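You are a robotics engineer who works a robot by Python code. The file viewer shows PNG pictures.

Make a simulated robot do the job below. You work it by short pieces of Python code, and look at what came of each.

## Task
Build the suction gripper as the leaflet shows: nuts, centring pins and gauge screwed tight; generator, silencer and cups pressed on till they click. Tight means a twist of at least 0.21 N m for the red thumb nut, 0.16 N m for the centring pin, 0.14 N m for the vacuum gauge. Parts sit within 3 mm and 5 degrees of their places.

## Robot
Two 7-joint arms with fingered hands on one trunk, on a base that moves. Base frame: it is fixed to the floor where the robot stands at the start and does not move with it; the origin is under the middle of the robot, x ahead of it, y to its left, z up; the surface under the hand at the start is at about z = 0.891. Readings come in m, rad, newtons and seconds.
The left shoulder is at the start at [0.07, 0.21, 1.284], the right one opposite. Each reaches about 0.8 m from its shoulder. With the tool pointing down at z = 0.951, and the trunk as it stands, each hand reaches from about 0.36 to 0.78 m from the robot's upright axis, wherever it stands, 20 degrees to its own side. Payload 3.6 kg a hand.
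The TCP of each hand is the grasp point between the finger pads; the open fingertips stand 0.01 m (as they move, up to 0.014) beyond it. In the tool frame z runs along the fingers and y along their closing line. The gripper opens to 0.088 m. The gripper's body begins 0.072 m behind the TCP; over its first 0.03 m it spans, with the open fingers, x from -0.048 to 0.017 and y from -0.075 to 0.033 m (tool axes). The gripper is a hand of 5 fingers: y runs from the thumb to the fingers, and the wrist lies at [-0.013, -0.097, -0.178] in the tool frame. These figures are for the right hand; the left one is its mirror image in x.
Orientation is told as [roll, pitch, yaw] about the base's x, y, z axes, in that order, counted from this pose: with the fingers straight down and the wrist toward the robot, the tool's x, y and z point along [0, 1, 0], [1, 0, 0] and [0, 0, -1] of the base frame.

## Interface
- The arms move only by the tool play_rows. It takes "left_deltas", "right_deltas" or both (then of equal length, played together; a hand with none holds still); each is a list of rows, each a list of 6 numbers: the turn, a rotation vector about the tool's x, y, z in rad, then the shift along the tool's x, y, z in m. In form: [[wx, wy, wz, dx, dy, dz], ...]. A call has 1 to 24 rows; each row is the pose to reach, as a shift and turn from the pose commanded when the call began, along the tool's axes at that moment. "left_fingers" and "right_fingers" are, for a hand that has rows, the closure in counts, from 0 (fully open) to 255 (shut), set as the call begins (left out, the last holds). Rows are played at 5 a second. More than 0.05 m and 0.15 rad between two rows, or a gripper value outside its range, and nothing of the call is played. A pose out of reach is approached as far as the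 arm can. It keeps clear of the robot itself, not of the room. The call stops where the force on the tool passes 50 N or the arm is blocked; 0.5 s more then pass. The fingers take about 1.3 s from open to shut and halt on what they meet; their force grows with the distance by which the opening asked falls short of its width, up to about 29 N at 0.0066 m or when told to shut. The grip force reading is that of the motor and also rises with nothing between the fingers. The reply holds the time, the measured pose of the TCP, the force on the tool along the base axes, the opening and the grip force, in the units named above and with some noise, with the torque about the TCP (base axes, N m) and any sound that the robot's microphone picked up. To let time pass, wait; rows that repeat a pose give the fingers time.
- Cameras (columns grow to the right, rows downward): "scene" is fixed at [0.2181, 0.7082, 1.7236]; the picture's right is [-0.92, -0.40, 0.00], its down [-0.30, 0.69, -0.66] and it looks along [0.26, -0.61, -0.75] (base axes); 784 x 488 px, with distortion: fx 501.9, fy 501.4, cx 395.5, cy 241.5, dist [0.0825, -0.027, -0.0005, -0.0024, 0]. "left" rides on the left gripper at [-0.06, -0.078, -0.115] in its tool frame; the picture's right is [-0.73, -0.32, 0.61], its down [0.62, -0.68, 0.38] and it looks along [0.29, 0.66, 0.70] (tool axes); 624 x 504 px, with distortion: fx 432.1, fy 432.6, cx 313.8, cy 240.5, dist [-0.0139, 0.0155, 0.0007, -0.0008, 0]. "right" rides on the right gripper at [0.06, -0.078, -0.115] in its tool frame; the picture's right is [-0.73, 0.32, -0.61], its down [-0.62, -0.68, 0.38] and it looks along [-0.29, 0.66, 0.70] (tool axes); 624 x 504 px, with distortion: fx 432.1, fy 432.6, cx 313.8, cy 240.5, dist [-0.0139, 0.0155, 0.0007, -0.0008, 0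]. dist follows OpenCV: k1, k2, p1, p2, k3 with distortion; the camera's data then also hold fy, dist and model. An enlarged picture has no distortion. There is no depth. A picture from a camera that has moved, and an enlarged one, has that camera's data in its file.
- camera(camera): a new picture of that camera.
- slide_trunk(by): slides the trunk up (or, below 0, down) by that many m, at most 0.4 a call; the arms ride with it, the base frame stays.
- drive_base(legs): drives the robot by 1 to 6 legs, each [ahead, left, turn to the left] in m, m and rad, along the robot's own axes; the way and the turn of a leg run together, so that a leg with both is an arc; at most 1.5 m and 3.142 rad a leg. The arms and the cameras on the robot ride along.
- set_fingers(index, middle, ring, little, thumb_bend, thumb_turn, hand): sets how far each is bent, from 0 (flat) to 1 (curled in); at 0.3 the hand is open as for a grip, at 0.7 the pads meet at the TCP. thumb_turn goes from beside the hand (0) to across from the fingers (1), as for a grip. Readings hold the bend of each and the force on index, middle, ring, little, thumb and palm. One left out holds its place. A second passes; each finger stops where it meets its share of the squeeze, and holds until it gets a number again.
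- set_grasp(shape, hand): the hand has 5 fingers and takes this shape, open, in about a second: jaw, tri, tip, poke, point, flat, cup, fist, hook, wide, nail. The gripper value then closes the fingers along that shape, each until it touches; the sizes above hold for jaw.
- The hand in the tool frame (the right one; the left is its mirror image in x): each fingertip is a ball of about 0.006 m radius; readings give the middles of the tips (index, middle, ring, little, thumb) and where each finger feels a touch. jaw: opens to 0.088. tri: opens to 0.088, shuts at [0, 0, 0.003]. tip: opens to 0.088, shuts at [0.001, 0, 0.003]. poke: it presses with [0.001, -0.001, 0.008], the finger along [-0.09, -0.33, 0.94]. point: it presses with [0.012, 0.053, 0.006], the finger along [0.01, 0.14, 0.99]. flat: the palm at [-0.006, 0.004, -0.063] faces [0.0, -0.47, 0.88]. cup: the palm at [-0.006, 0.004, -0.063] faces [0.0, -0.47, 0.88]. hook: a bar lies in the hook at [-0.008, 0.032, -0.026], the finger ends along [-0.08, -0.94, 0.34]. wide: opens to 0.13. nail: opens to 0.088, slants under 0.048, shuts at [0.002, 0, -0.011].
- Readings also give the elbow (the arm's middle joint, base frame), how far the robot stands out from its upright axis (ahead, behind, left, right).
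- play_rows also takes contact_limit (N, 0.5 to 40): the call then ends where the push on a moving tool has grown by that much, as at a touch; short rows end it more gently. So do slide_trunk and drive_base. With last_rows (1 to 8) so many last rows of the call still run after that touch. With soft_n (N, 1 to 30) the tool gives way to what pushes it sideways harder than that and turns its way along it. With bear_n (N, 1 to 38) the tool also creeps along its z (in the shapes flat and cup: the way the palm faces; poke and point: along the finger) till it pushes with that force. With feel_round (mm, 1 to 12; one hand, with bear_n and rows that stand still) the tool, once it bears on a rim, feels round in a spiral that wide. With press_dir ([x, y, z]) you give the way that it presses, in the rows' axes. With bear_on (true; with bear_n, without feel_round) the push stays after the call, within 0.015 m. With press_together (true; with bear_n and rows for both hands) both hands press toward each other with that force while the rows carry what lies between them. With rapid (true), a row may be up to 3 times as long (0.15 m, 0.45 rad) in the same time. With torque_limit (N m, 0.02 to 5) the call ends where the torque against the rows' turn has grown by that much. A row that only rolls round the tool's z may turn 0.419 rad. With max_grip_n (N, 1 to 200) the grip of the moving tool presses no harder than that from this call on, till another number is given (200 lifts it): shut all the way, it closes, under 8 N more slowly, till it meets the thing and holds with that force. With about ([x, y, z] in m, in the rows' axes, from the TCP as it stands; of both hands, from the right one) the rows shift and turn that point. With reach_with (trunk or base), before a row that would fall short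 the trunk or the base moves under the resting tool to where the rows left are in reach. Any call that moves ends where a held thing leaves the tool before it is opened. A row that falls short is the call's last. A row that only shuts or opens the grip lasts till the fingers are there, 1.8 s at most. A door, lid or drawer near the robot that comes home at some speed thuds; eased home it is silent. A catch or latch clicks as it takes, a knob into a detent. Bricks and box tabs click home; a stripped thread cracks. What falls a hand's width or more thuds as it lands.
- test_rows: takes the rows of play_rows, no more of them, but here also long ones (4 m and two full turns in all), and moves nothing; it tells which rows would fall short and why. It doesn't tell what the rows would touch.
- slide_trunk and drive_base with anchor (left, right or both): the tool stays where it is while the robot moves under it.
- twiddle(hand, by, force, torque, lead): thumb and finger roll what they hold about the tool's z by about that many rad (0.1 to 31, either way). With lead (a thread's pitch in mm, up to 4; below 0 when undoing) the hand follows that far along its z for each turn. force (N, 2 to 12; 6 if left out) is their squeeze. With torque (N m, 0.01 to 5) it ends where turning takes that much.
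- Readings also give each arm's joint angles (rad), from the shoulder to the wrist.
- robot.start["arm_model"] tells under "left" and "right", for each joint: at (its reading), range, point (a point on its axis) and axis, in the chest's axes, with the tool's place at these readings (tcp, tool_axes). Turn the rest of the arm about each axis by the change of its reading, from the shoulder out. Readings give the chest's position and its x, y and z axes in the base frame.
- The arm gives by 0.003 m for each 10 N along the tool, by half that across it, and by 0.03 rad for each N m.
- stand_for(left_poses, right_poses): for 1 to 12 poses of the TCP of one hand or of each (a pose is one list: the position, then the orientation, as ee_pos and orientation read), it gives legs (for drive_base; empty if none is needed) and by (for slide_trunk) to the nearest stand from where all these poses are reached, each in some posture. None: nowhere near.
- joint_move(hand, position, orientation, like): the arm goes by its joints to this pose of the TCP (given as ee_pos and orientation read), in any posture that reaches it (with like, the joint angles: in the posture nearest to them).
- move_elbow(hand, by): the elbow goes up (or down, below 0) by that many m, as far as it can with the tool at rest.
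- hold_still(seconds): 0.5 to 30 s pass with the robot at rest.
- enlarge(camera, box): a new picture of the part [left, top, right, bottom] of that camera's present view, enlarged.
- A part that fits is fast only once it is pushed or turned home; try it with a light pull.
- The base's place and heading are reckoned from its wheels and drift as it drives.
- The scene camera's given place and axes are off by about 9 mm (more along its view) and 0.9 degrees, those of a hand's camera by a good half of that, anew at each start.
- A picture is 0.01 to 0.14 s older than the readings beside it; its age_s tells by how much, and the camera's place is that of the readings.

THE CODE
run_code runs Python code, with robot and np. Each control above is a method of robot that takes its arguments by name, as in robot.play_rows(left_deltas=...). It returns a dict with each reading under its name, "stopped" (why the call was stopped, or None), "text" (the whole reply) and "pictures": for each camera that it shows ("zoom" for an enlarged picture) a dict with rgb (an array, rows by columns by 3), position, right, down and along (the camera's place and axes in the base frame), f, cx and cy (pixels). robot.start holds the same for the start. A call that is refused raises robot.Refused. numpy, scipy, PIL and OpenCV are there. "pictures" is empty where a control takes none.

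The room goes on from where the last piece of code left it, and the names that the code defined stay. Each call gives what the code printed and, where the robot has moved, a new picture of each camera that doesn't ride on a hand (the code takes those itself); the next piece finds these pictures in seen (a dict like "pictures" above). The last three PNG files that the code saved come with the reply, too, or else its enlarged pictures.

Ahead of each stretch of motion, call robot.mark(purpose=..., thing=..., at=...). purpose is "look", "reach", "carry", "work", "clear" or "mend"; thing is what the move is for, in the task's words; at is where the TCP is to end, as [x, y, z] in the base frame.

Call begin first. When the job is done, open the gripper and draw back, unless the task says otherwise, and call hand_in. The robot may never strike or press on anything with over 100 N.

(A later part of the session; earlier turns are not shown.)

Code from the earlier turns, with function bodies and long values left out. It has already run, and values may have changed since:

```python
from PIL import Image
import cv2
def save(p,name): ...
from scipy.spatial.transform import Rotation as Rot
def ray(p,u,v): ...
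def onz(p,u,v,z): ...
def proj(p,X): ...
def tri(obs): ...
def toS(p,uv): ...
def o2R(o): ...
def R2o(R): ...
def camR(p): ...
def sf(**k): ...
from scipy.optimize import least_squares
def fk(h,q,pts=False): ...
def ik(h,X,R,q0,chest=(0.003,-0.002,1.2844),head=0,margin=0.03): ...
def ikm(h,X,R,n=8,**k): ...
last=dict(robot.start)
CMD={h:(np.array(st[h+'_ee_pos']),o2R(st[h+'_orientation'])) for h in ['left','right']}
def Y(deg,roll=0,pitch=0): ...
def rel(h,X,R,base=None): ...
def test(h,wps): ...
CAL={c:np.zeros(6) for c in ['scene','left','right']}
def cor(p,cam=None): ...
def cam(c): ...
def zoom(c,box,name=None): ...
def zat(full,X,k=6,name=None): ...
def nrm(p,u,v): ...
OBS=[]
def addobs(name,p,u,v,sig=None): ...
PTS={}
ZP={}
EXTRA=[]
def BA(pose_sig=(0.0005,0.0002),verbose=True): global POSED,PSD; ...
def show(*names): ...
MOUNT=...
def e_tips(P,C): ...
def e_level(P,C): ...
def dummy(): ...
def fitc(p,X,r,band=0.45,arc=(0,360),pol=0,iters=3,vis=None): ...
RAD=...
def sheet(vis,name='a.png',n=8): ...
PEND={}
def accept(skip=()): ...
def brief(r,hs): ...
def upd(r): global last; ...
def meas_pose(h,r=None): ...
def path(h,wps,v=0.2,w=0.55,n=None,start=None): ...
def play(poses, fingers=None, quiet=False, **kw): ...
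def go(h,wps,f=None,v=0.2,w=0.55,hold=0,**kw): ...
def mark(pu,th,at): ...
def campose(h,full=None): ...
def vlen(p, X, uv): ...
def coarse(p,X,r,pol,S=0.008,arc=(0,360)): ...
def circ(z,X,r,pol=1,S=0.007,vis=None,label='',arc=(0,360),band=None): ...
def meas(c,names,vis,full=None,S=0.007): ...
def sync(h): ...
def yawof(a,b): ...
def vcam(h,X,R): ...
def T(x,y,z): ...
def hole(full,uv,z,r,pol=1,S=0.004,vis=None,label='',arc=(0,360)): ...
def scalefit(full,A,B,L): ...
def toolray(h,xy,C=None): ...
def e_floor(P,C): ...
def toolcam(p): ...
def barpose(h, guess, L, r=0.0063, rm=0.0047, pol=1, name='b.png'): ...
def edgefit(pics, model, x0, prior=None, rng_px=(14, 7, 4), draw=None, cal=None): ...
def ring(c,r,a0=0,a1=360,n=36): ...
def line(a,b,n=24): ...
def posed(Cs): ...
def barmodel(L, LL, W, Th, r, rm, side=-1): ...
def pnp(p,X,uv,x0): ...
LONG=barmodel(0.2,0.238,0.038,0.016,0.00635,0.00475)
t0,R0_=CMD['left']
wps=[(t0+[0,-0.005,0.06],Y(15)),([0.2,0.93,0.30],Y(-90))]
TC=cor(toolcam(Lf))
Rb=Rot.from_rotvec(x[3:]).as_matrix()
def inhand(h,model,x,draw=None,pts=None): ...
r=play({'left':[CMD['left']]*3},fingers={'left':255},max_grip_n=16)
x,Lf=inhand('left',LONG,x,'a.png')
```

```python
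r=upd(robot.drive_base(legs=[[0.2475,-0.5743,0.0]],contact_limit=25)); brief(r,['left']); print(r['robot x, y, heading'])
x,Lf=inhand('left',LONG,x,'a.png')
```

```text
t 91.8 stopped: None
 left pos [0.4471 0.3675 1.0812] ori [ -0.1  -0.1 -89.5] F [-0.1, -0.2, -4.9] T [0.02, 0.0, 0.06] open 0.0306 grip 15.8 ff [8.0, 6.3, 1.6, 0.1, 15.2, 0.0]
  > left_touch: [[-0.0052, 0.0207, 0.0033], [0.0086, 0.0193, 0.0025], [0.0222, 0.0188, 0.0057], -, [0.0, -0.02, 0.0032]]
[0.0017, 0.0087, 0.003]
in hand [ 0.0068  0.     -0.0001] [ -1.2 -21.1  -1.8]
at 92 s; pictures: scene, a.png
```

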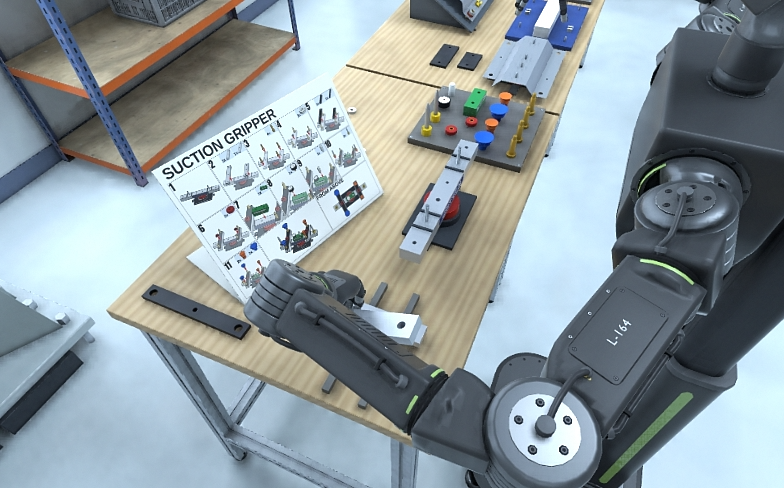

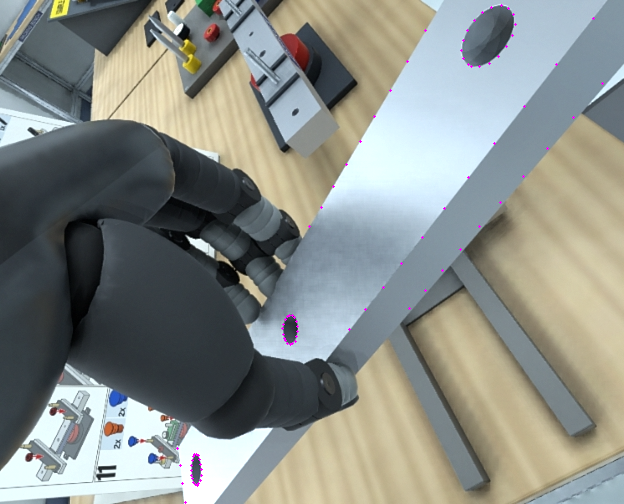

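```python
EP=1; WT={'R':np.eye(3),'t':np.zeros(3)}; PEP={o[2]:0 for o in OBS}
def toW(p):
    if p['cam']!='scene':
        p['position']=WT['R']@np.array(p['position'])+WT['t']
        for k in ['right','down','along']: p[k]=WT['R']@np.array(p[k])
    return p
def cam(c):
    p=robot.camera(camera=c)['pictures'][c]; p['cam']=c; p['pid']=(c,)+tuple(np.round(p['position'],4)); return toW(p)
def zoom(c,box,name=None):
    p=robot.enlarge(camera=c,box=[float(b) for b in box])['pictures']['zoom']; p['cam']=c; p['pid']=(c,)+tuple(np.round(p['position'],4))
    if name: save(p,name)
    return toW(p)
def meas_pose(h,r=None):
    r=r or last; return WT['R']@np.array(r[h+'_ee_pos'])+WT['t'],WT['R']@o2R(r[h+'_orientation'])
def addobs(name,p,u,v,sig=None):
    R=camR(p); U,_,Vt=np.linalg.svd(R); R=U@Vt
    pid=p.get('pid') or (p['cam'],)+tuple(np.round(p['position'],4)); PEP.setdefault(pid,0 if p['cam']=='scene' else EP)
    OBS[:]=[o for o in OBS if not(o[0]==name and o[2]==pid)]
    OBS.append((name,p['cam'],pid,np.array(p['position']),R,nrm(p,u,v),sig or 1.0/p['f']))
from scipy.sparse import lil_matrix
def BA(pose_sig=(0.001,0.0008),verbose=True):
    cnt={}
    for o in OBS: cnt[o[0]]=cnt.get(o[0],0)+1
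    names=[n for n in cnt if cnt[n]>1 or n in ZP]
    obs=[o for o in OBS if o[0] in names]
    pids=sorted({o[2] for o in obs if o[1]!='scene'}); cams=['scene','left','right']
    for n in names:
        if n not in PTS:
            A=np.zeros((3,3));b=np.zeros(3)
            for o in obs:
                if o[0]==n:
                    d=o[4]@np.r_[o[5],1]; d/=np.linalg.norm(d); M=np.eye(3)-np.outer(d,d); A+=M; b+=M@o[3]
            if n in ZP: A[2,2]+=1; b[2]+=ZP[n][0]
            PTS[n]=np.linalg.solve(A,b)
    ci=np.array([cams.index(o[1]) for o in obs]); ni=np.array([names.index(o[0]) for o in obs]); ei=np.array([PEP[o[2]] for o in obs])
    pi=np.array([pids.index(o[2]) if o[1]!='scene' else len(pids) for o in obs])
    T=np.array([o[3] for o in obs]); RR=np.array([o[4] for o in obs]); xy=np.array([o[5] for o in obs]); sg=np.array([o[6] for o in obs])
    pri=np.array([[0.01]*3+[0.006]*3,[0.006]*3+[0.004]*3,[0.006]*3+[0.004]*3]); ps=np.array([pose_sig[0]]*3+[pose_sig[1]]*3)
    n1=18+3*len(names); n2=n1+6*len(pids)
    def unpack(x): return x[:18].reshape(3,6),x[18:n1].reshape(-1,3),x[n1:n2].reshape(-1,6),np.vstack([np.zeros(3),x[n2:].reshape(-1,3)])
    def rep(x):
        C,P,D,E=unpack(x); D=np.vstack([D,np.zeros(6)]); c=C[ci]+D[pi]; e=E[ei]
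        Pw=Rot.from_rotvec(np.c_[0*e[:,:2],-e[:,2]]).apply(P[ni]-np.c_[e[:,:2],0*e[:,0]])
        v=np.einsum('nji,nj->ni',RR,Pw-T)-c[:,3:]; v=Rot.from_rotvec(-c[:,:3]).apply(v)
        return v[:,:2]/v[:,2:]-xy
    def f(x):
        C,P,D,E=unpack(x); r=rep(x)/sg[:,None]; r=r/np.sqrt(np.sqrt(1+(r**2).sum(1,keepdims=True)/9))
        out=[r.ravel(),(C/pri).ravel(),(D/ps).ravel(),E.ravel()/0.05]; Pd=dict(zip(names,P))
        out.append([(Pd[n][2]-ZP[n][0])/ZP[n][1] for n in names if n in ZP])
        for e in EXTRA: out.append(np.ravel(e(Pd,dict(zip(cams,C)))))
        return np.concatenate(out)
    global POSED,PSD
    x0=np.r_[np.concatenate([CAL[c] for c in cams]),np.concatenate([PTS[n] for n in names]),np.concatenate([POSED.get(p,np.zeros(6)) for p in pids]),np.zeros(3*EP)]
    s=least_squares(f,x0,x_scale=1e-3,max_nfev=30,ftol=1e-5)
    C,P,D,E=unpack(s.x); sd=np.sqrt(np.diag(np.linalg.inv(s.jac.T@s.jac)))
    r=np.linalg.norm(rep(s.x),axis=1)/sg
    for i,c in enumerate(cams): CAL[c]=C[i]
    for n,X in zip(names,P): PTS[n]=X
    POSED=dict(zip(pids,D)); PSD=dict(zip(names,sd[18:n1].reshape(-1,3)))
    RE=[Rot.from_euler('z',e[2]).as_matrix() for e in E]; tE=[np.r_[e[:2],0] for e in E]
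    OBS[:]=[o[:3]+(RE[PEP[o[2]]]@o[3]+tE[PEP[o[2]]],RE[PEP[o[2]]]@o[4])+o[5:] for o in OBS]
    WT['R'],WT['t']=RE[EP]@WT['R'],RE[EP]@WT['t']+tE[EP]
    for h in CMD: CMD[h]=(RE[EP]@CMD[h][0]+tE[EP],RE[EP]@CMD[h][1])
    if verbose:
        if verbose>1:
            for i,c in enumerate(cams): print(c,(C[i]*1e3).round(1),'+-',(sd[6*i:6*i+6]*1e3).round(1))
        print('n',len(obs),'rms',np.sqrt((r**2).mean()).round(2),'worst',[(obs[i][0],obs[i][1],float(r[i].round(1))) for i in np.argsort(-r)[:3]],'pose dev',(np.sqrt((D**2).mean(0))*1e3).round(2),'dW',(E[EP]*1e3).round(1))
# the long bar's holes are no longer there
vis=[]; meas('right',['riv1','riv2','genL','genR','nut1','nut2','or1','or2','gauge','w1','w2','ksM'],vis,S=0.02)
meas('left',['bL','bBig','bSmall'],vis,S=0.02); sheet(vis,'a.png')
```

```text
r riv1 d [-2.2 -3.8] r 3.43 res 0.06  | r riv2 d [-2.1 -4. ] r 3.40 res 0.05  | r genL d [-2.2 -3.7] r 4.48 res 0.02  | r genR d [-2.2 -3.7] r 4.37 res 0.03  | r nut1 d [-2.1 -3.7] r 4.54 res 0.04  | r nut2 d [-2.2 -3.6] r 4.54 res 0.03  | r or1 d [-2.2 -3.4] r 16.91 res 0.04  | r or2 d [-2.2 -3.5] r 16.90 res 0.02  | r gauge d [-2.1 -3.8] r 15.50 res 0.02  | r w1 d [-2.3 -4.1] r 11.87 res 0.05  | r w2 d [-2.2 -4.1] r 11.84 res 0.06  | r ksM d [-2.3 -4.2] r 4.81 res 0.10  | 
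l bL d [-1.6 -2.1] r 4.34 res 0.04  | l bBig d [-1.8 -1.5] r 5.19 res 0.08  | l bSmall d [-1.9 -1.2] r 3.61 res 0.10  |
at 92 s; pictures: a.png
```

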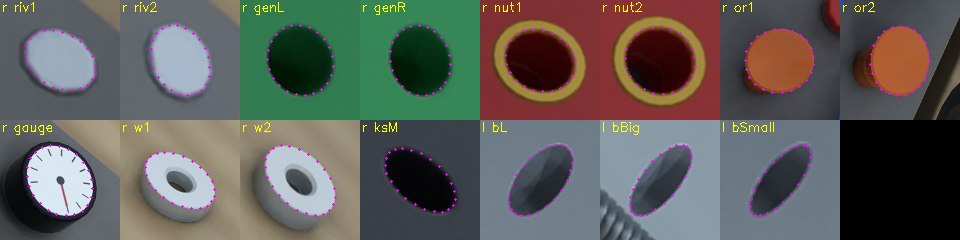

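```python
accept(); BA(verbose=2); show('studL','studR','bL','bR','bBig','bSmall')
def toolfor(x,Xp,Rp):
    R=Rp@Rot.from_rotvec(x[3:6]).as_matrix().T; return np.array(Xp)-R@x[:3],R
byaw=yawof('bL','bR')-90; mid=(PTS['bL']+PTS['bR'])/2; ub=(PTS['bL']-PTS['bR']); print(byaw,np.linalg.norm(ub),mid,(PTS['bBig']+PTS['bSmall'])/2,(PTS['studL']+PTS['studR'])/2,np.linalg.norm(PTS['studL']-PTS['studR']))
sync('left'); Rp=Y(-90+byaw)
H,Rt=toolfor(x,np.r_[PTS['studL'][:2],1.034],Rp); print(H,np.degrees(R2o(Rt)))
wps=[(H+[0,0.08,0.025],Rt),(H,Rt)]
r=robot.test_rows(left_deltas=[rel('left',*w) for w in wps+[(H-[0,0,0.06],Rt)]]); print(r['text'])
if 'every row' in r['text']:
    mark('carry','long cross bar',H-[0,0,0.057])
    go('left',wps,v=0.12,w=0.3,hold=1)
    x,Lf=inhand('left',LONG,x,'a.png')
```

```text
scene [-4.  -2.5 -0.7 -3.3  2.4  3.6] +- [1.5 2.1 1.9 2.2 1.7 2.3]
left [-5.4 -2.6 -1.1  4.3  2.4  7.3] +- [1.8 1.6 1.7 0.8 0.9 0.9]
right [-1.5  7.6 -4.1  0.4 -3.2 -3.1] +- [2.7 2.6 1.9 1.2 1.  1.7]
n 108 rms 0.32 worst [('leafB', 'scene', 1.2), ('leafB', 'left', 1.0), ('st2', 'scene', 0.7)] pose dev [0.38 0.47 0.41 0.46 0.33 0.4 ] dW [1.6 2.4 1.3]
studL [0.4494 0.0246 1.0076] [0.8 0.9 1.1]
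studR [ 0.4486 -0.1743  1.0076] [0.9 0.9 1.1]
bL [0.4495 0.0897 0.9608] [0.7 0.8 0.8]
bR [ 0.4483 -0.239   0.9609] [1.1 1.3 0.8]
bBig [ 0.4489 -0.0447  0.9609] [0.8 0.9 0.8]
bSmall [ 0.4487 -0.1046  0.9608] [0.8 0.9 0.8]
-0.20315814812352073 0.3286839407651878 [ 0.4489 -0.0747  0.9609] [ 0.4488 -0.0746  0.9609] [ 0.449  -0.0749  1.0076] 0.19893928891040413
[0.4431 0.0249 1.0314] [ 21.0432   1.5202 -91.7005]
every row is in reach
left fingertips at the last pose, as now bent (base frame): [[0.437, -0.001, 0.965], [0.45, -0.001, 0.97], [0.462, 0.001, 0.978], [0.471, 0.003, 0.992], [0.443, 0.046, 0.968]]
t 96.4 stopped: None
 left pos [0.4424 0.0211 1.0306] ori [ 21.    1.5 -91.6] F [0.2, 0.8, -3.4] T [0.03, 0.02, -0.02] open 0.0301 grip 15.6 ff [9.3, 5.9, 0.0, 0.0, 15.2, 0.1]
  > left joints allow a turn about the tool's z of: [3.491, -1.047]
  > left_touch: [[-0.0049, 0.0202, 0.0035], [0.0089, 0.0206, 0.0031], -, -, [0.0001, -0.0206, 0.003]]
in hand [ 0.0066 -0.0005  0.0003] [ -0.4 -25.5  -1.8]
at 96 s; pictures: scene, a.png
```

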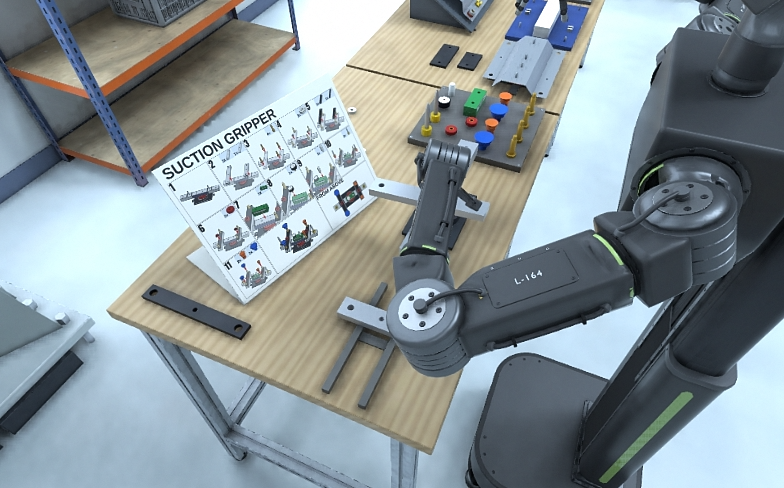

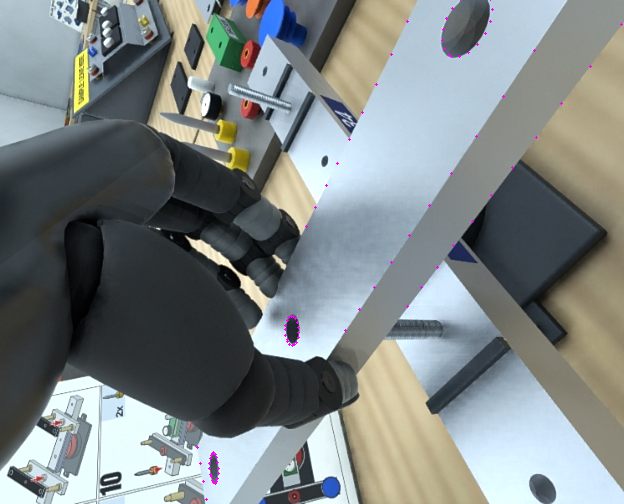

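```python
def applyD(p,D):
    q=dict(p); R=camR(p); q['position']=np.array(p['position'])+R@D[3:]; q['right'],q['down'],q['along']=(R@Rot.from_rotvec(D[:3]).as_matrix()).T; return q
def loc(h,names,full=None,vis=None,keep=True,S=0.005,sig=(0.0012,0.001)):
    full=full or cam(h); PEND.clear(); vis=[] if vis is None else vis; meas(h,names,vis,full,S=S)
    ob=[(PTS[n],cor(z),uv) for (c,n),(z,uv) in PEND.items()]
    def f(D): return np.concatenate([(proj(applyD(z,D),X)[0]-uv)/z['f']*np.linalg.norm(X-z['position'])/0.0002 for X,z,uv in ob]+[D[:3]/sig[0],D[3:]/sig[1]])
    s=least_squares(f,np.zeros(6),x_scale=1e-3); D=s.x
    if keep: accept()
    PEND.clear()
    q=applyD(cor(full),D); c=CAL[h]; t,R=MOUNT[h]; Rc=R@Rot.from_rotvec(c[:3]).as_matrix(); Rt=camR(q)@Rc.T; tt=q['position']-Rt@(t+R@c[3:])
    print('loc',h,len(ob),'D',(D*1e3).round(1),'res %.1f'%np.abs(s.fun).max(),'tool',tt,np.degrees(R2o(Rt)).round(2))
    return (tt,Rt),D
def partworld(cp,x): return cp[0]+cp[1]@x[:3],cp[1]@Rot.from_rotvec(x[3:6]).as_matrix()
vis=[]; cp,D=loc('left',['bL','bSmall','bR'],Lf,vis)
Xb,Rb=partworld(cp,x); print('bar',Xb,np.degrees(R2o(Rb)))
Sf=cam('scene'); e=[hole(Sf,proj(cor(Sf),Xb+Rb@[s,0,0])[0],(Xb+Rb@[s,0,0])[2],0.00635,vis=vis)[0] for s in [-0.1,0.1]]
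print([Xb+Rb@[s,0,0] for s in [-0.1,0.1]],(e[0]+e[1])/2,np.linalg.norm(e[0]-e[1]))
sheet(vis,'b.png',5)
z=zoom('left',[330,270,480,391],'a.png')
```

```text
l bL d [ 1.1 -0.5] r 4.47 res 0.02  | l bSmall d [ 1.1 -2.1] r 3.72 res 0.02  | l bR d [ 0.9 -2.5] r 4.35 res 0.06  | 
loc left 3 D [-0.  -0.  -0.4  1.2  0.2  0.1] res 1.2 tool [0.4433 0.0245 1.0315] [ 21.09   1.58 -91.49]
bar [0.4495 0.0248 1.0336] [ -4.3563   0.936  -89.8248]
 [0.3512 0.0292 1.0412] r 7.14 res 0.67
 [0.5492 0.0256 1.026 ] r 6.13 res 0.18
[array([0.3498, 0.0243, 1.0412]), array([0.5492, 0.0252, 1.026 ])] [0.4502 0.0274 1.0336] 0.19864017889005042
at 96 s; pictures: b.png, a.png
```

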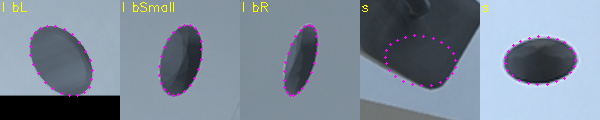

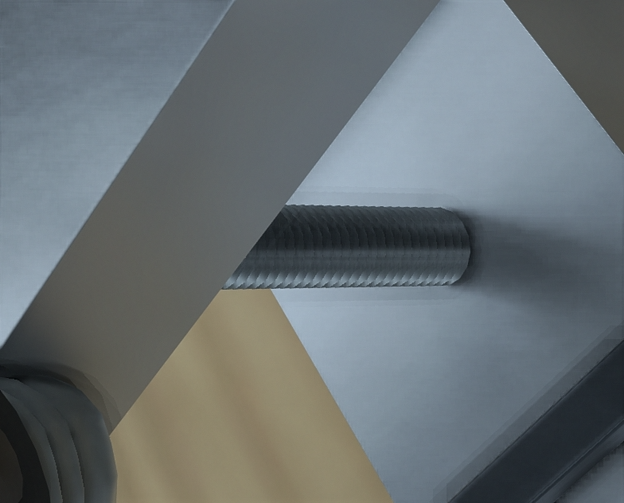

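```python
u=ub/np.linalg.norm(ub); SL=mid+0.0995*u; SR=mid-0.0995*u; ZB=mid[2]
CMD['left']=cp
H,Rt=toolfor(x,np.r_[SL[:2],1.028],Y(-90+byaw)); print(H,np.degrees(R2o(Rt)))
go('left',[(H,Rt)],v=0.03,w=0.15,hold=1,quiet=True)
x,Lf=inhand('left',LONG,x); cp,D=loc('left',['bSmall','bR'],Lf,keep=False); Xb,Rb=partworld(cp,x); print('bar',Xb,np.degrees(R2o(Rb)),SL)
if np.linalg.norm(Xb[:2]-SL[:2])<0.0025:
    t0,R0_=CMD['left']; dxy=np.r_[SL[:2]-Xb[:2],0]; dz=Xb[2]-(ZB+0.016)
    r=play({'left':[(t0+dxy-[0,0,z],R0_) for z in np.r_[0.001,np.arange(0.003,dz+0.003,0.0035)]]},contact_limit=3.5)
    x,Lf=inhand('left',LONG,x,'a.png'); cp=campose('left',Lf); Xb,Rb=partworld(cp,x); print('bar',Xb,np.degrees(R2o(Rb)))
```

```text
[0.4432 0.0246 1.0254] [ 25.4691   0.7732 -91.8144]
in hand [ 0.007  -0.0005  0.0003] [ -0.3 -25.5  -1.3]
l bSmall d [ 1.1 -2.7] r 3.74 res 0.02  | l bR d [ 1.  -3.9] r 4.36 res 0.06  | 
loc left 2 D [-0.2  0.4  0.   1.2  0.4  0. ] res 1.2 tool [0.443  0.0262 1.0254] [ 25.45   0.76 -91.94]
bar [0.4494 0.0264 1.0281] [ -0.0078   0.2318 -90.766 ] [0.4492 0.0248 0.9608]
t 101.7 stopped: stopped in row 16 (left hand): the force on the tool changed by as much as was asked; the commanded pose now lies on the row's line, as far along as the tool got
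 left pos [0.4423 0.0202 0.9779] ori [ 25.4   0.7 -92. ] F [0.0, 1.3, -3.3] T [-0.05, 0.03, 0.03] open 0.0309 grip 15.8 ff [8.1, 7.1, 0.0, 0.0, 16.3, 0.0]
  > left joints allow a turn about the tool's z of: [3.491, -2.094]
  > stopped in row 16 (left hand): the force on the tool changed by as much as was asked; the commanded pose now lies on the row's line, as far along as the tool got
  > left_touch: [[-0.0053, 0.0191, 0.0024], [0.0093, 0.0187, 0.0029], -, -, [0.0003, -0.0203, 0.0028]]
in hand [ 0.0067 -0.0015  0.0006] [ -1.6 -25.9  -0.7]
bar [0.45   0.0238 0.9818] [ -0.5077  -1.0873 -91.6127]
at 102 s; pictures: scene, a.png
```

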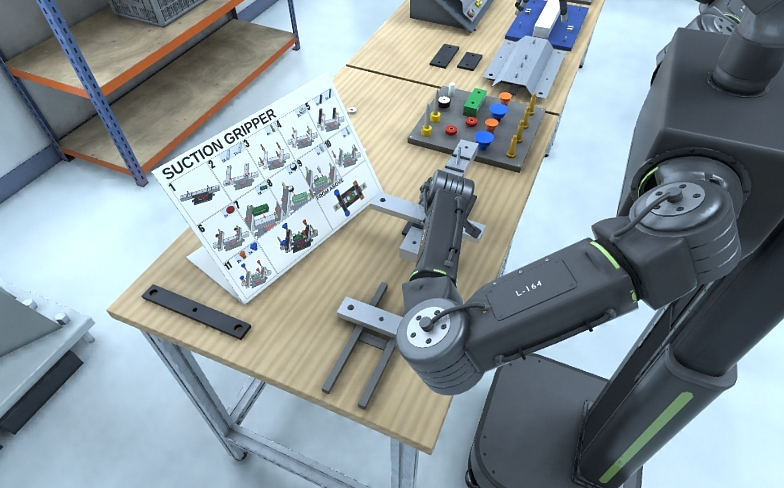

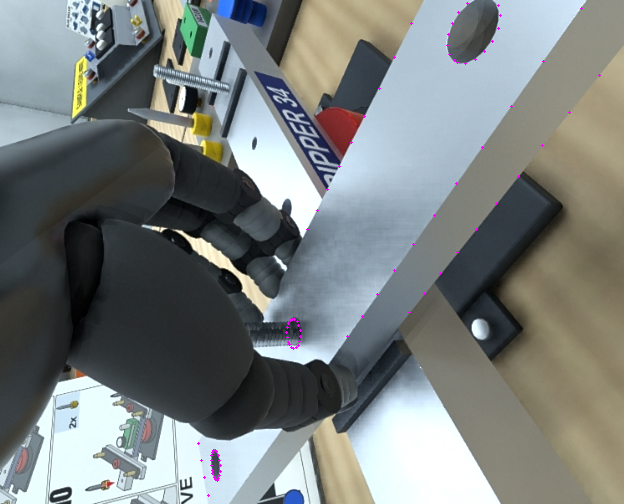

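```python
t0,R0_=CMD['left']; R1=Rot.from_euler('z',1.4,degrees=True).as_matrix()@R0_; t1=t0+[0,0.0014,0]
mark('work','long cross bar',t1-[0,0,0.005])
r=play({'left':[(t1+[0,0,0.0005],R1)]+[(t1-[0,0,z],R1) for z in np.arange(0.001,0.0075,0.0012)]},contact_limit=3.5)
x,Lf=inhand('left',LONG,x,'a.png'); cp=campose('left',Lf); Xb,Rb=partworld(cp,x); print('bar',Xb,np.degrees(R2o(Rb)))
```

```text
t 103.5 stopped: stopped in row 7 (left hand): the force on the tool changed by as much as was asked; the commanded pose now lies on the row's line, as far along as the tool got
 left pos [0.4413 0.0219 0.9769] ori [ 25.3   0.6 -90.5] F [0.4, 0.4, -3.5] T [0.0, 0.01, 0.01] open 0.0310 grip 16.0 ff [9.0, 6.2, 0.0, 0.1, 15.0, 0.0]
  > left joints allow a turn about the tool's z of: [3.491, -1.92]
  > stopped in row 7 (left hand): the force on the tool changed by as much as was asked; the commanded pose now lies on the row's line, as far along as the tool got
  > left_touch: [[-0.0057, 0.02, 0.0032], [0.009, 0.02, 0.0034], -, -, [-0.0001, -0.0198, 0.0028]]
in hand [ 0.0066 -0.001   0.0011] [ -1.7 -29.1  -1.3]
bar [0.4511 0.0251 0.9794] [ -3.7987  -1.101  -89.551 ]
at 103 s; pictures: scene, a.png
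```

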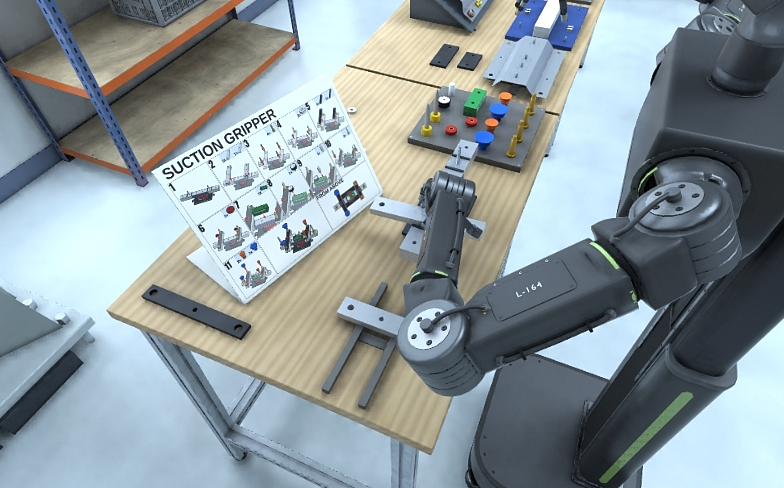

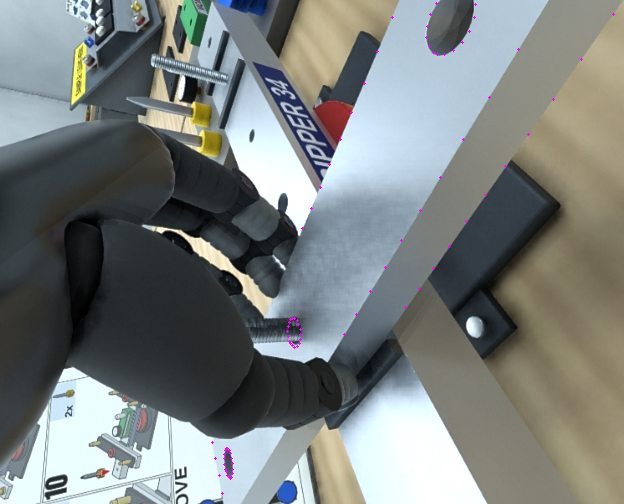

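```python
t0,R0_=CMD['left']
mark('clear','long cross bar',t0+[0,0,0.06])
play({'left':[CMD['left']]*3},fingers={'left':70})
syaw=yawof('sF','sN'); Rs=Y(-90+syaw); G=PTS['sM']+[-0.0025,0,-0.0048]
mark('reach','short cross bar',G)
go('left',[(t0+[0,0,0.055],R0_),(G+[0,-0.07,0.12],Y(-90,roll=8)),(G+[0,0,0.035],Rs)],v=0.18,hold=1)
Lf=cam('left'); save(Lf,'a.png'); vis=[]; cp,D=loc('left',['sM','sN','sF'],Lf,vis)
z=zat(cam('scene'),PTS['studL']-[0,0,0.03],4,'b.png')
```

```text
t 105.2 stopped: None
 left pos [0.441  0.0214 0.9764] ori [ 25.3   0.7 -90.5] F [-0.5, 0.4, -0.3] T [-0.03, -0.02, -0.01] open 0.0632 grip 0.1 ff [0.0, 0.0, 0.0, 0.0, 0.0, 0.0]
  > left joints allow a turn about the tool's z of: [3.491, -1.92]
  > left_mean force: [0.07, 0.19, -0.24]
t 107.9 stopped: None
 left pos [0.4485 0.2478 0.9417] ori [ -0.1   0.2 -90.4] F [0.2, 0.4, 0.1] T [0.04, -0.05, 0.0] open 0.0632 grip 0.0 ff [0.0, 0.0, 0.0, 0.0, 0.0, 0.0]
  > left joints allow a turn about the tool's z of: [2.269, -1.92]
l sM d [-0.4  0.6] r 4.97 res 0.03  | l sN d [-0.3  0.5] r 6.65 res 0.07  | l sF d [3.7 4.3] r 6.66 res 0.26 BAD | 
loc left 2 D [ 0.1 -0.1  0.1 -0.4 -0.2  0.2] res 0.4 tool [0.4503 0.2502 0.9426] [ -0.03   0.21 -90.48]
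at 108 s; pictures: scene, a.png, b.png
```

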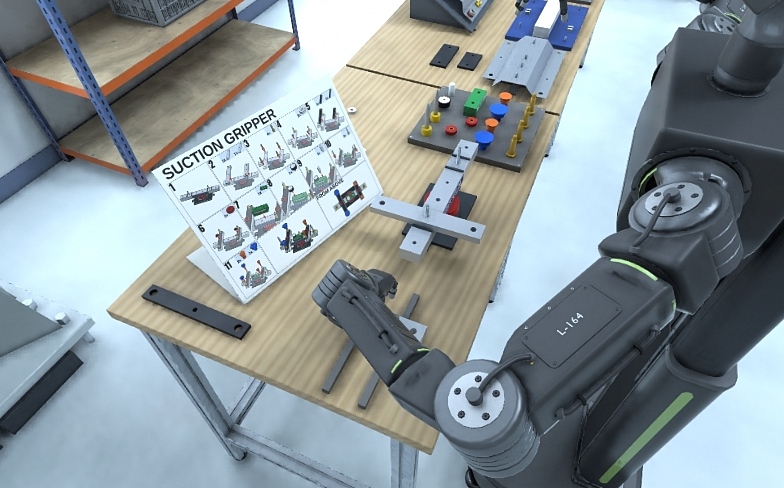

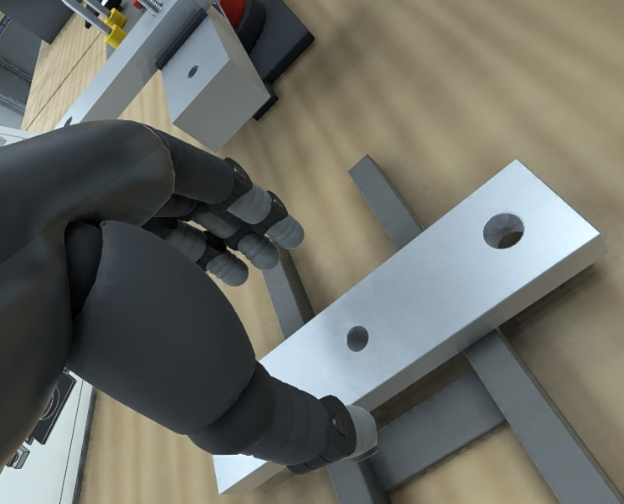

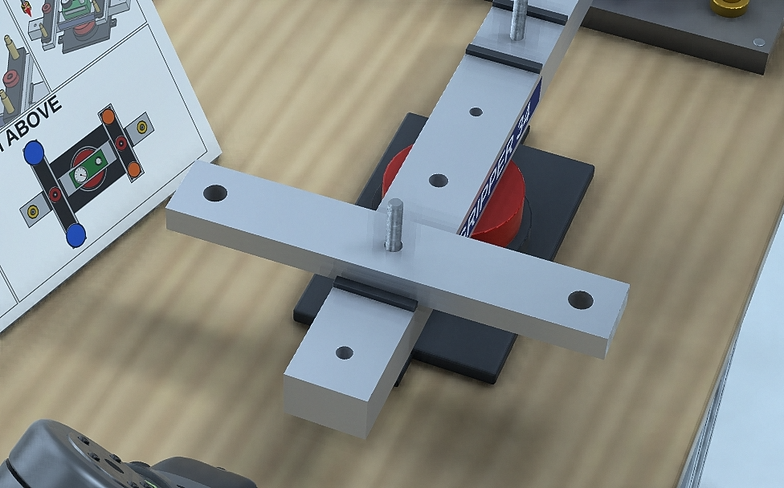

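```python
Sf=cam('scene'); vis=[]
e=[hole(Sf,proj(cor(Sf),np.r_[SL[:2],ZB+0.016]+[s,0,0])[0],ZB+0.016,0.00635,vis=vis,S=0.006) for s in [-0.1,0.1]]
print((e[0][0]+e[1][0])/2,SL,np.linalg.norm(e[0][0]-e[1][0]))
for n,q in zip(['hLN','hLF'],e): addobs(n,q[1],*q[2],sig=0.15/502); PTS[n]=q[0]; RAD[n]=0.00635; ZP[n]=(ZB+0.016,0.001)
CMD['left']=cp; G=PTS['sM']+[-0.0025,0,-0.0048]
go('left',[(G,Rs)],v=0.08,quiet=True)
play({'left':[CMD['left']]*4},fingers={'left':255},max_grip_n=15)
SHORT=barmodel(0.13,0.168,0.038,0.016,0.00635,0.00475)
x,Lf=inhand('left',SHORT,np.r_[0.0025,0,-0.0048,0,0,0],'a.png')
```

```text
[0.3492 0.0234 0.9769] r 6.29 res 0.05
 [0.5486 0.0263 0.9769] r 6.32 res 0.05
[0.4489 0.0248 0.9769] [0.4492 0.0248 0.9608] 0.19939517553802788
t 111.2 stopped: None
 left pos [0.4443 0.2477 0.9047] ori [  0.2  -0.2 -90. ] F [0.4, -0.3, -1.1] T [-0.02, -0.03, -0.01] open 0.0326 grip 15.0 ff [7.5, 4.8, 2.4, 0.3, 14.7, 0.0]
  > left joints allow a turn about the tool's z of: [2.269, -0.698]
  > left_mean force: [0.07, -0.19, -0.07]
  > left_touch: [[-0.0048, 0.0183, 0.003], [0.0077, 0.0194, 0.0037], [0.0232, 0.0173, 0.0004], -, [0.0004, -0.0206, 0.002]]
in hand [ 0.0032 -0.0015 -0.0062] [-0.9 -1.  -0.7]
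at 111 s; pictures: scene, a.png
```

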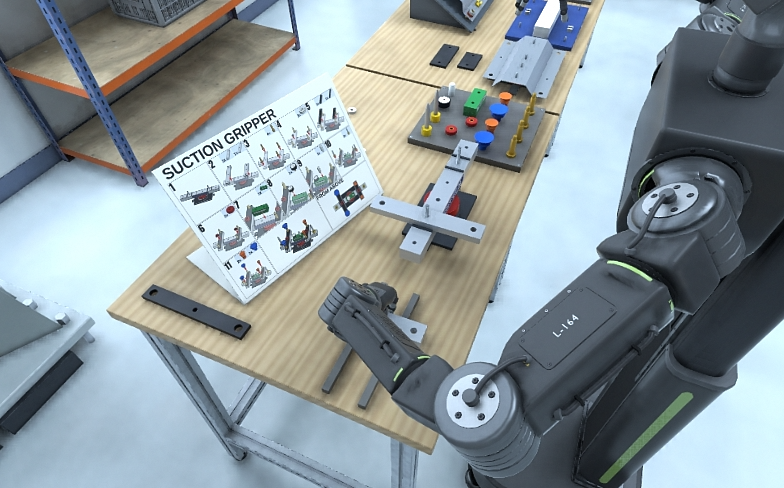

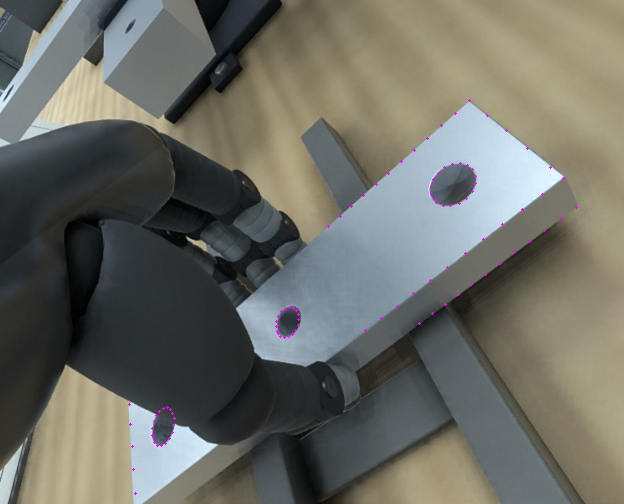

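```python
t0,R0_=sync('left'); H,Rt=toolfor(x,np.r_[SR[:2],1.031],Y(-90+byaw))
mark('carry','short cross bar',H-[0,0,0.054])
go('left',[(t0+[0,0,0.04],R0_),(t0+[0,-0.06,0.125],R0_),([H[0],0.05,1.052],Rt),(H+[0,0.04,0.013],Rt),(H,Rt)],v=0.15,hold=1)
x,Lf=inhand('left',SHORT,x,'a.png')
```

```text
t 115.7 stopped: None
 left pos [ 0.4434 -0.1784  1.0232] ori [  0.9   0.7 -90.8] F [-0.5, -0.5, -2.7] T [0.02, 0.03, 0.05] open 0.0322 grip 15.2 ff [7.7, 5.0, 2.4, 0.1, 14.9, 0.0]
  > left joints allow a turn about the tool's z of: [0.873, -1.745]
  > left_touch: [[-0.0046, 0.019, 0.0029], [0.0091, 0.0186, 0.0028], [0.0231, 0.0179, -0.0005], -, [-0.0008, -0.0212, 0.0015]]
in hand [ 0.0037 -0.0016 -0.0058] [-1.3 -1.  -0.6]
at 116 s; pictures: scene, a.png
```

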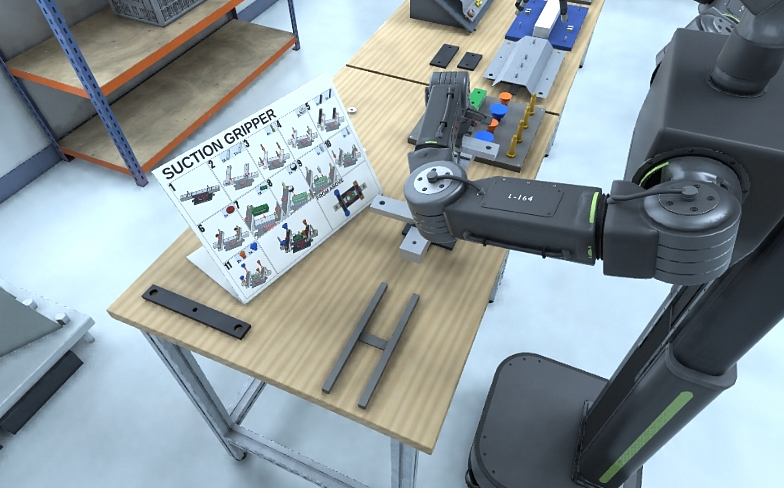

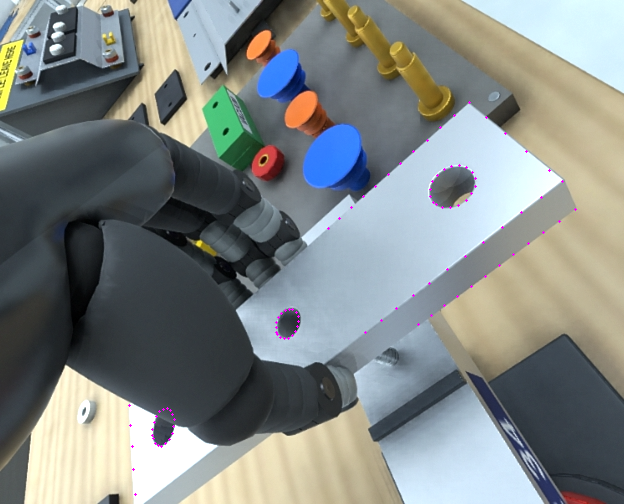

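```python
vis=[]; cp,D=loc('left',['nut2','or1','blue1','riv3','genL','w1'],Lf,vis)
Xb,Rb=partworld(cp,x); print('bar',Xb,np.degrees(R2o(Rb)),SR)
def overlay(p,Cs,name=None,gain=1.2,col=(255,0,255)):
    im=np.clip(p['rgb']*gain,0,255).astype(np.uint8).copy()
    for C in Cs:
        for u in proj(p,C):
            if np.abs(u).max()<2000: cv2.circle(im,(int(round(u[0])),int(round(u[1]))),1,col,-1)
    if name: Image.fromarray(im).save(name)
    return im
z=zoom('left',[345,310,475,415]); overlay(applyD(cor(z),D),[ring(SR,0.004),line(SR+[0.022,-0.04,0],SR+[0.022,0.06,0],60),line(SR+[-0.022,-0.04,0],SR+[-0.022,0.06,0],60)],'a.png')
zs=zoom('left',[330,0,480,130],'b.png')
```

```text
l nut2 d [ 1.2 -0.8] r 4.32 res 0.04  | l or1 d [ 1.3 -1. ] r 16.94 res 0.05  | l blue1 d [ 1.2 -0.8] r 24.88 res 0.05  | l riv3 d [ 1.2 -0.9] r 3.35 res 0.10  | l genL d [ 1.4 -0.9] r 4.43 res 0.06  | w1 out | 
loc left 5 D [ 0.3  0.3  0.4  1.1 -0.2 -0.7] res 1.1 tool [ 0.4452 -0.1749  1.0234] [  1.14   0.85 -90.89]
bar [ 0.4488 -0.1734  1.0293] [  0.1086  -0.417  -90.269 ] [ 0.4485 -0.1742  0.9609]
at 116 s; pictures: a.png, b.png
```

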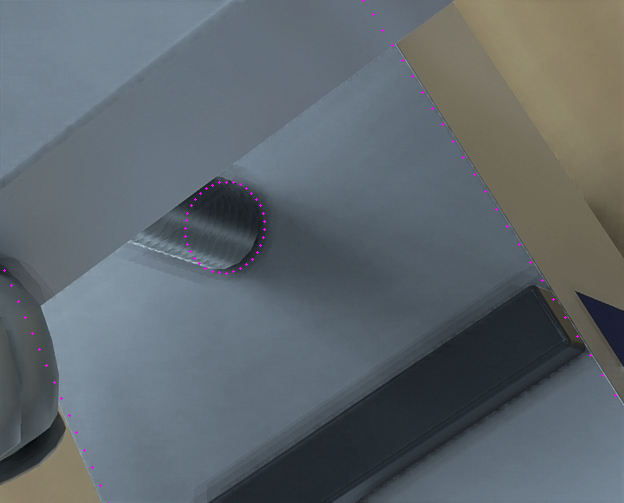

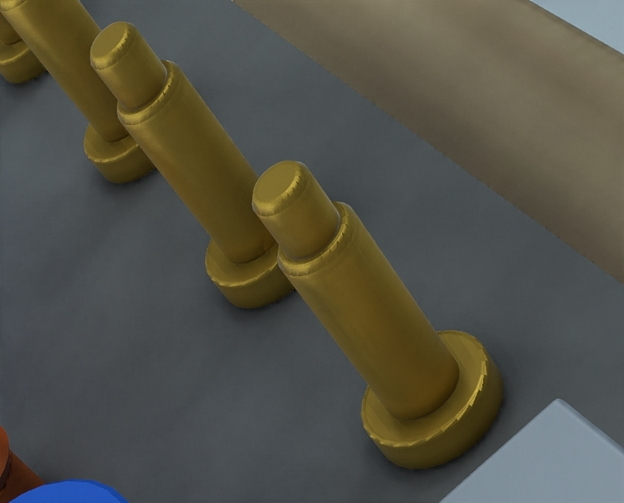

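```python
addobs('st1',zs,278,186,2/zs['f']); addobs('st2',zs,109,45,2/zs['f']); zs_c=applyD(cor(zs),D)
CMD['left']=cp; H,Rt=toolfor(x,np.r_[SR[:2]+[0.0001,-0.0003],Xb[2]],Y(-90+byaw)); dz=Xb[2]-(ZB+0.016)
r=play({'left':[(H-[0,0,z],Rt) for z in np.r_[0.001,np.arange(0.003,dz+0.002,0.0035)]]},contact_limit=3.5)
x,Lf=inhand('left',SHORT,x,'a.png'); cp=campose('left',Lf); Xb,Rb=partworld(cp,x); print('bar',Xb,np.degrees(R2o(Rb)))
```

```text
t 119.6 stopped: stopped in row 16 (left hand): the force on the tool changed by as much as was asked; the commanded pose now lies on the row's line, as far along as the tool got
 left pos [ 0.4422 -0.1795  0.9751] ori [  0.7   1.3 -91. ] F [2.0, -1.5, -3.1] T [-0.01, 0.04, -0.02] open 0.0324 grip 15.1 ff [8.9, 4.9, 2.1, 0.0, 14.4, 0.0]
  > left joints allow a turn about the tool's z of: [0.873, -1.745]
  > stopped in row 16 (left hand): the force on the tool changed by as much as was asked; the commanded pose now lies on the row's line, as far along as the tool got
  > left_touch: [[-0.0052, 0.0183, 0.0033], [0.008, 0.019, 0.0034], [0.0228, 0.0173, -0.0003], -, [0.0003, -0.0209, 0.0016]]
in hand [ 0.0038 -0.0019 -0.0058] [-1.7 -1.7 -1. ]
bar [ 0.4475 -0.1753  0.9821] [ -0.9479  -0.374  -89.9798]
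at 120 s; pictures: scene, a.png
```

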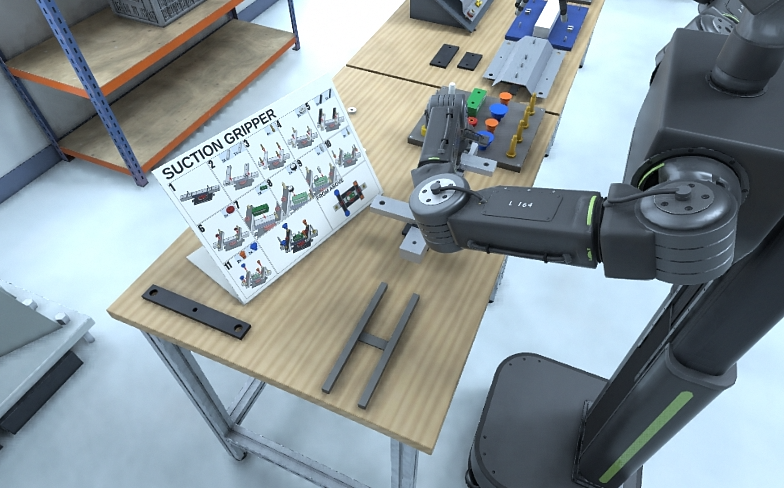

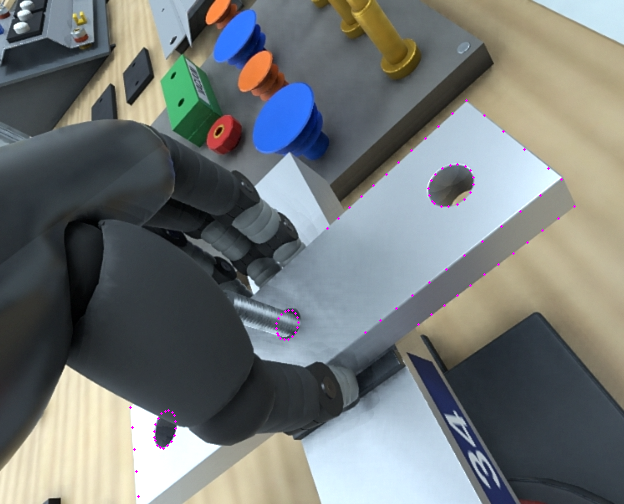

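```python
t0,R0_=CMD['left']; PARK=np.array([0.47,0.37,1.09])
mark('clear','short cross bar',PARK)
play({'left':[CMD['left']]*3},fingers={'left':70},quiet=True)
go('left',[(t0+[0,0,0.06],R0_),(t0+[0,0.12,0.11],Y(-90)),(PARK,Y(-90))],v=0.2)
Sf=cam('scene'); vis=[]
e=[hole(Sf,proj(cor(Sf),np.r_[SR[:2],ZB+0.016]+[s,0,0])[0],ZB+0.016,0.00635,vis=vis,S=0.006) for s in [-0.065,0.065]]
print((e[0][0]+e[1][0])/2,SR,np.linalg.norm(e[0][0]-e[1][0]))
for n,q in zip(['hSN','hSF'],e): addobs(n,q[1],*q[2],sig=0.15/502); PTS[n]=q[0]; RAD[n]=0.00635; ZP[n]=(ZB+0.016,0.001)
a=zat(Sf,SR,5,'a.png'); b=zoom('scene',[470,85,574,165],'b.png')
```

```text
t 126.2 stopped: None
 left pos [0.4687 0.3673 1.0906] ori [  0.2   0.1 -90.2] F [0.2, -0.2, 0.1] T [0.02, -0.01, 0.0] open 0.0647 grip 0.1 ff [0.0, 0.0, 0.0, 0.0, 0.0, 0.0]
  > left joints allow a turn about the tool's z of: [0.0, -2.094]
 [ 0.3831 -0.1741  0.9769] r 6.35 res 0.07
 [ 0.5127 -0.1734  0.9769] r 6.37 res 0.06
[ 0.4479 -0.1738  0.9769] [ 0.4485 -0.1742  0.9609] 0.12956333715356233
at 126 s; pictures: scene, a.png, b.png
```

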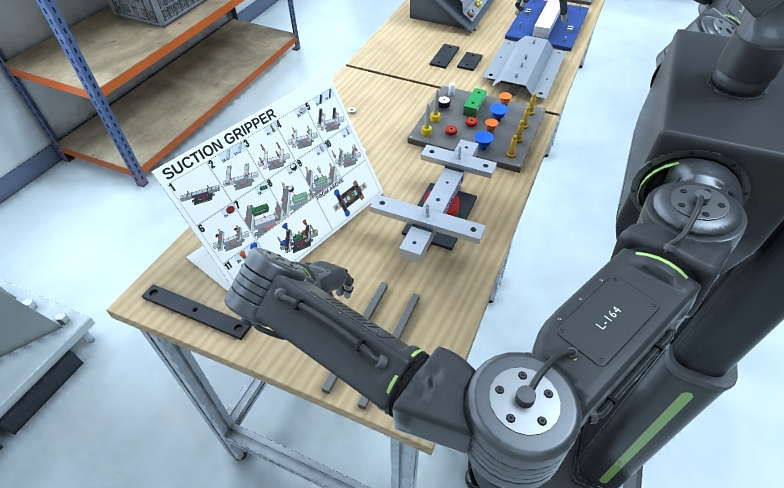

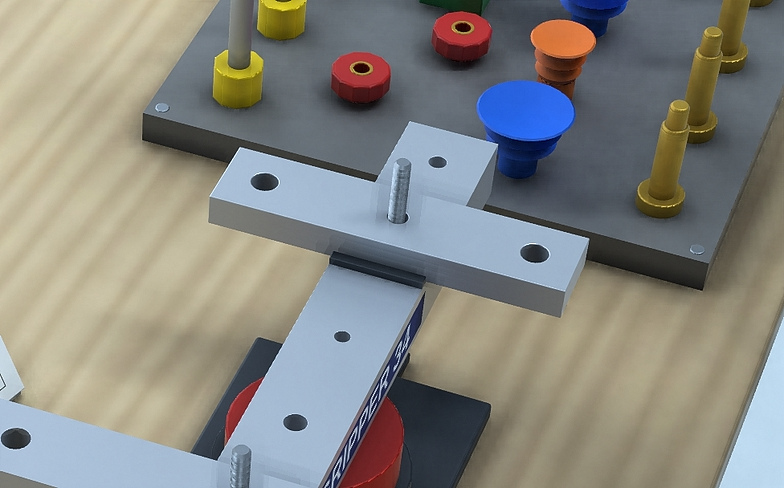

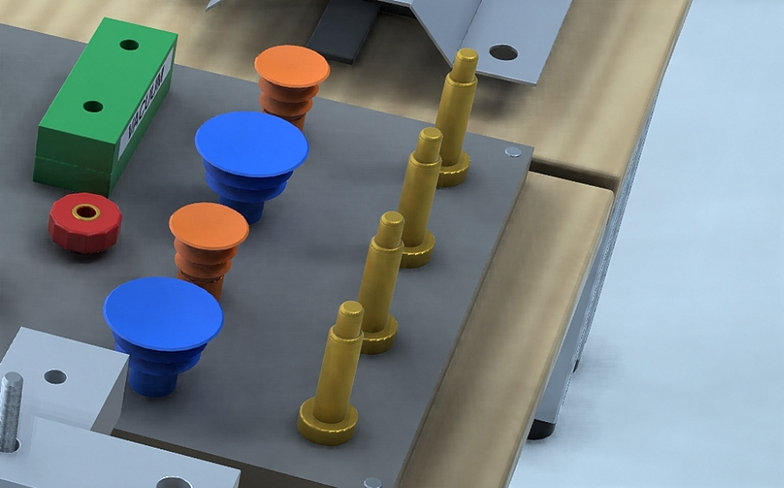

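```python
for n,uv in dict(st1=(350,306.5),st2=(392,216.5),st3=(431,132.5),st4=(467.5,53)).items(): addobs(n,b,*uv,2/b['f'])
ZP.pop('st1'); ZP.pop('st4'); BA(verbose=2); show('st1','st2','st3','st4','riv1','riv3','blue1','or1','hLN','hLF','hSN','hSF')
def axisz(p,X,uv):
    # height and sideways distance of the pixel's ray at the upright axis through X
    o,d=ray(p,*uv); k=((X[:2]-o[:2])@d[:2])/(d[:2]@d[:2]); Q=o+k*d; return round(float(Q[2]),4),round(float(np.linalg.norm(Q[:2]-X[:2])),4)
X=PTS['st1']
for nm,uvs in dict(nip=[(253,208),(306,172)],sh=[(279,264),(350,206)],body0=[(391,411),(456,364)],fl=[(364,425),(492,355)]).items(): print(nm,[axisz(zs_c,X,u) for u in uvs])
for y in [30,45,60]:
    print('yaw',y); R=Y(y); w=[]
    for s,hn in [('st1','hLF'),('st2','hLN'),('st3','hSF'),('st4','hSN')]:
        w+=[(PTS[s]*[1,1,0]+[0,0,0.945],R),(PTS[hn]*[1,1,0]+[0,0,1.06],R),(PTS[hn]*[1,1,0]+[0,0,1.02],R)]
    CMD['right']=meas_pose('right'); test('right',w)
dummy()
```

```text
scene [-3.8 -3.6 -1.5 -1.9  2.4  2.7] +- [1.3 1.6 1.5 1.7 1.6 2. ]
left [-5.7 -2.9 -2.5  4.6  2.   7.1] +- [1.3 1.3 1.3 0.7 0.7 0.8]
right [-1.2  8.5 -5.   0.6 -3.3 -3. ] +- [2.2 2.4 1.6 1.1 1.  1.3]
n 125 rms 0.34 worst [('leafB', 'scene', 1.1), ('st2', 'right', 1.0), ('st2', 'left', 1.0)] pose dev [0.37 0.42 0.37 0.5  0.32 0.33] dW [ 0.1 -0.1 -0.1]
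st1 [ 0.3537 -0.3294  0.9601] [1.  1.2 1. ]
st2 [ 0.3541 -0.3957  0.96  ] [1.  1.1 1. ]
st3 [ 0.3538 -0.4613  0.9601] [1.2 1.2 1. ]
st4 [ 0.3535 -0.5268  0.9601] [1.2 1.3 1. ]
riv1 [ 0.615  -0.303   0.8994] [1.  0.9 1. ]
riv3 [ 0.3269 -0.3024  0.8994] [1.  1.2 1. ]
blue1 [ 0.4285 -0.3297  0.9349] [0.9 0.9 0.9]
or1 [ 0.4283 -0.3955  0.9349] [1.  0.9 0.9]
hLN [0.349  0.0228 0.9769] [0.8 1.4 1. ]
hLF [0.5486 0.0259 0.9769] [0.9 1.3 1. ]
hSN [ 0.3832 -0.1748  0.9769] [0.9 1.7 1. ]
hSF [ 0.5129 -0.174   0.9769] [0.9 1.7 1. ]
nip [(0.9592, 0.0042), (0.9578, 0.0051)]
sh [(0.9475, 0.0061), (0.9473, 0.0075)]
body0 [(0.906, 0.006), (0.9053, 0.0073)]
fl [(0.9077, 0.011), (0.9021, 0.0129)]
yaw 30
right hand would fall short: row 5, 6, 7 (row 5: joint 4 at its end (1 is at the shoulder); short by 0.249 m and 0.0 rad; another posture of the arm reaches the last pose; with reach_with the robot looks for a place from which the rows are in reach)
right fingertips at the last pose, as now bent (base frame): [[0.421, -0.149, 1.019], [0.428, -0.161, 1.018], [0.435, -0.173, 1.021], [0.44, -0.185, 1.037], [0.337, -0.203, 1.019]]
yaw 45
right hand would fall short: row 5 (row 5: joint 4 at its end (1 is at the shoulder); short by 0.193 m and 0.0 rad; another posture of the arm reaches the last pose; with reach_with the robot looks for a place from which the rows are in reach)
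right fingertips at the last pose, as now bent (base frame): [[0.412, -0.14, 1.018], [0.422, -0.149, 1.018], [0.432, -0.159, 1.021], [0.44, -0.17, 1.037], [0.345, -0.213, 1.019]]
yaw 60
every row is in reach
right fingertips at the last pose, as now bent (base frame): [[0.401, -0.133, 1.018], [0.413, -0.139, 1.017], [0.426, -0.146, 1.021], [0.436, -0.155, 1.037], [0.355, -0.221, 1.019]]
at 126 s; pictures: scene, d.png
```

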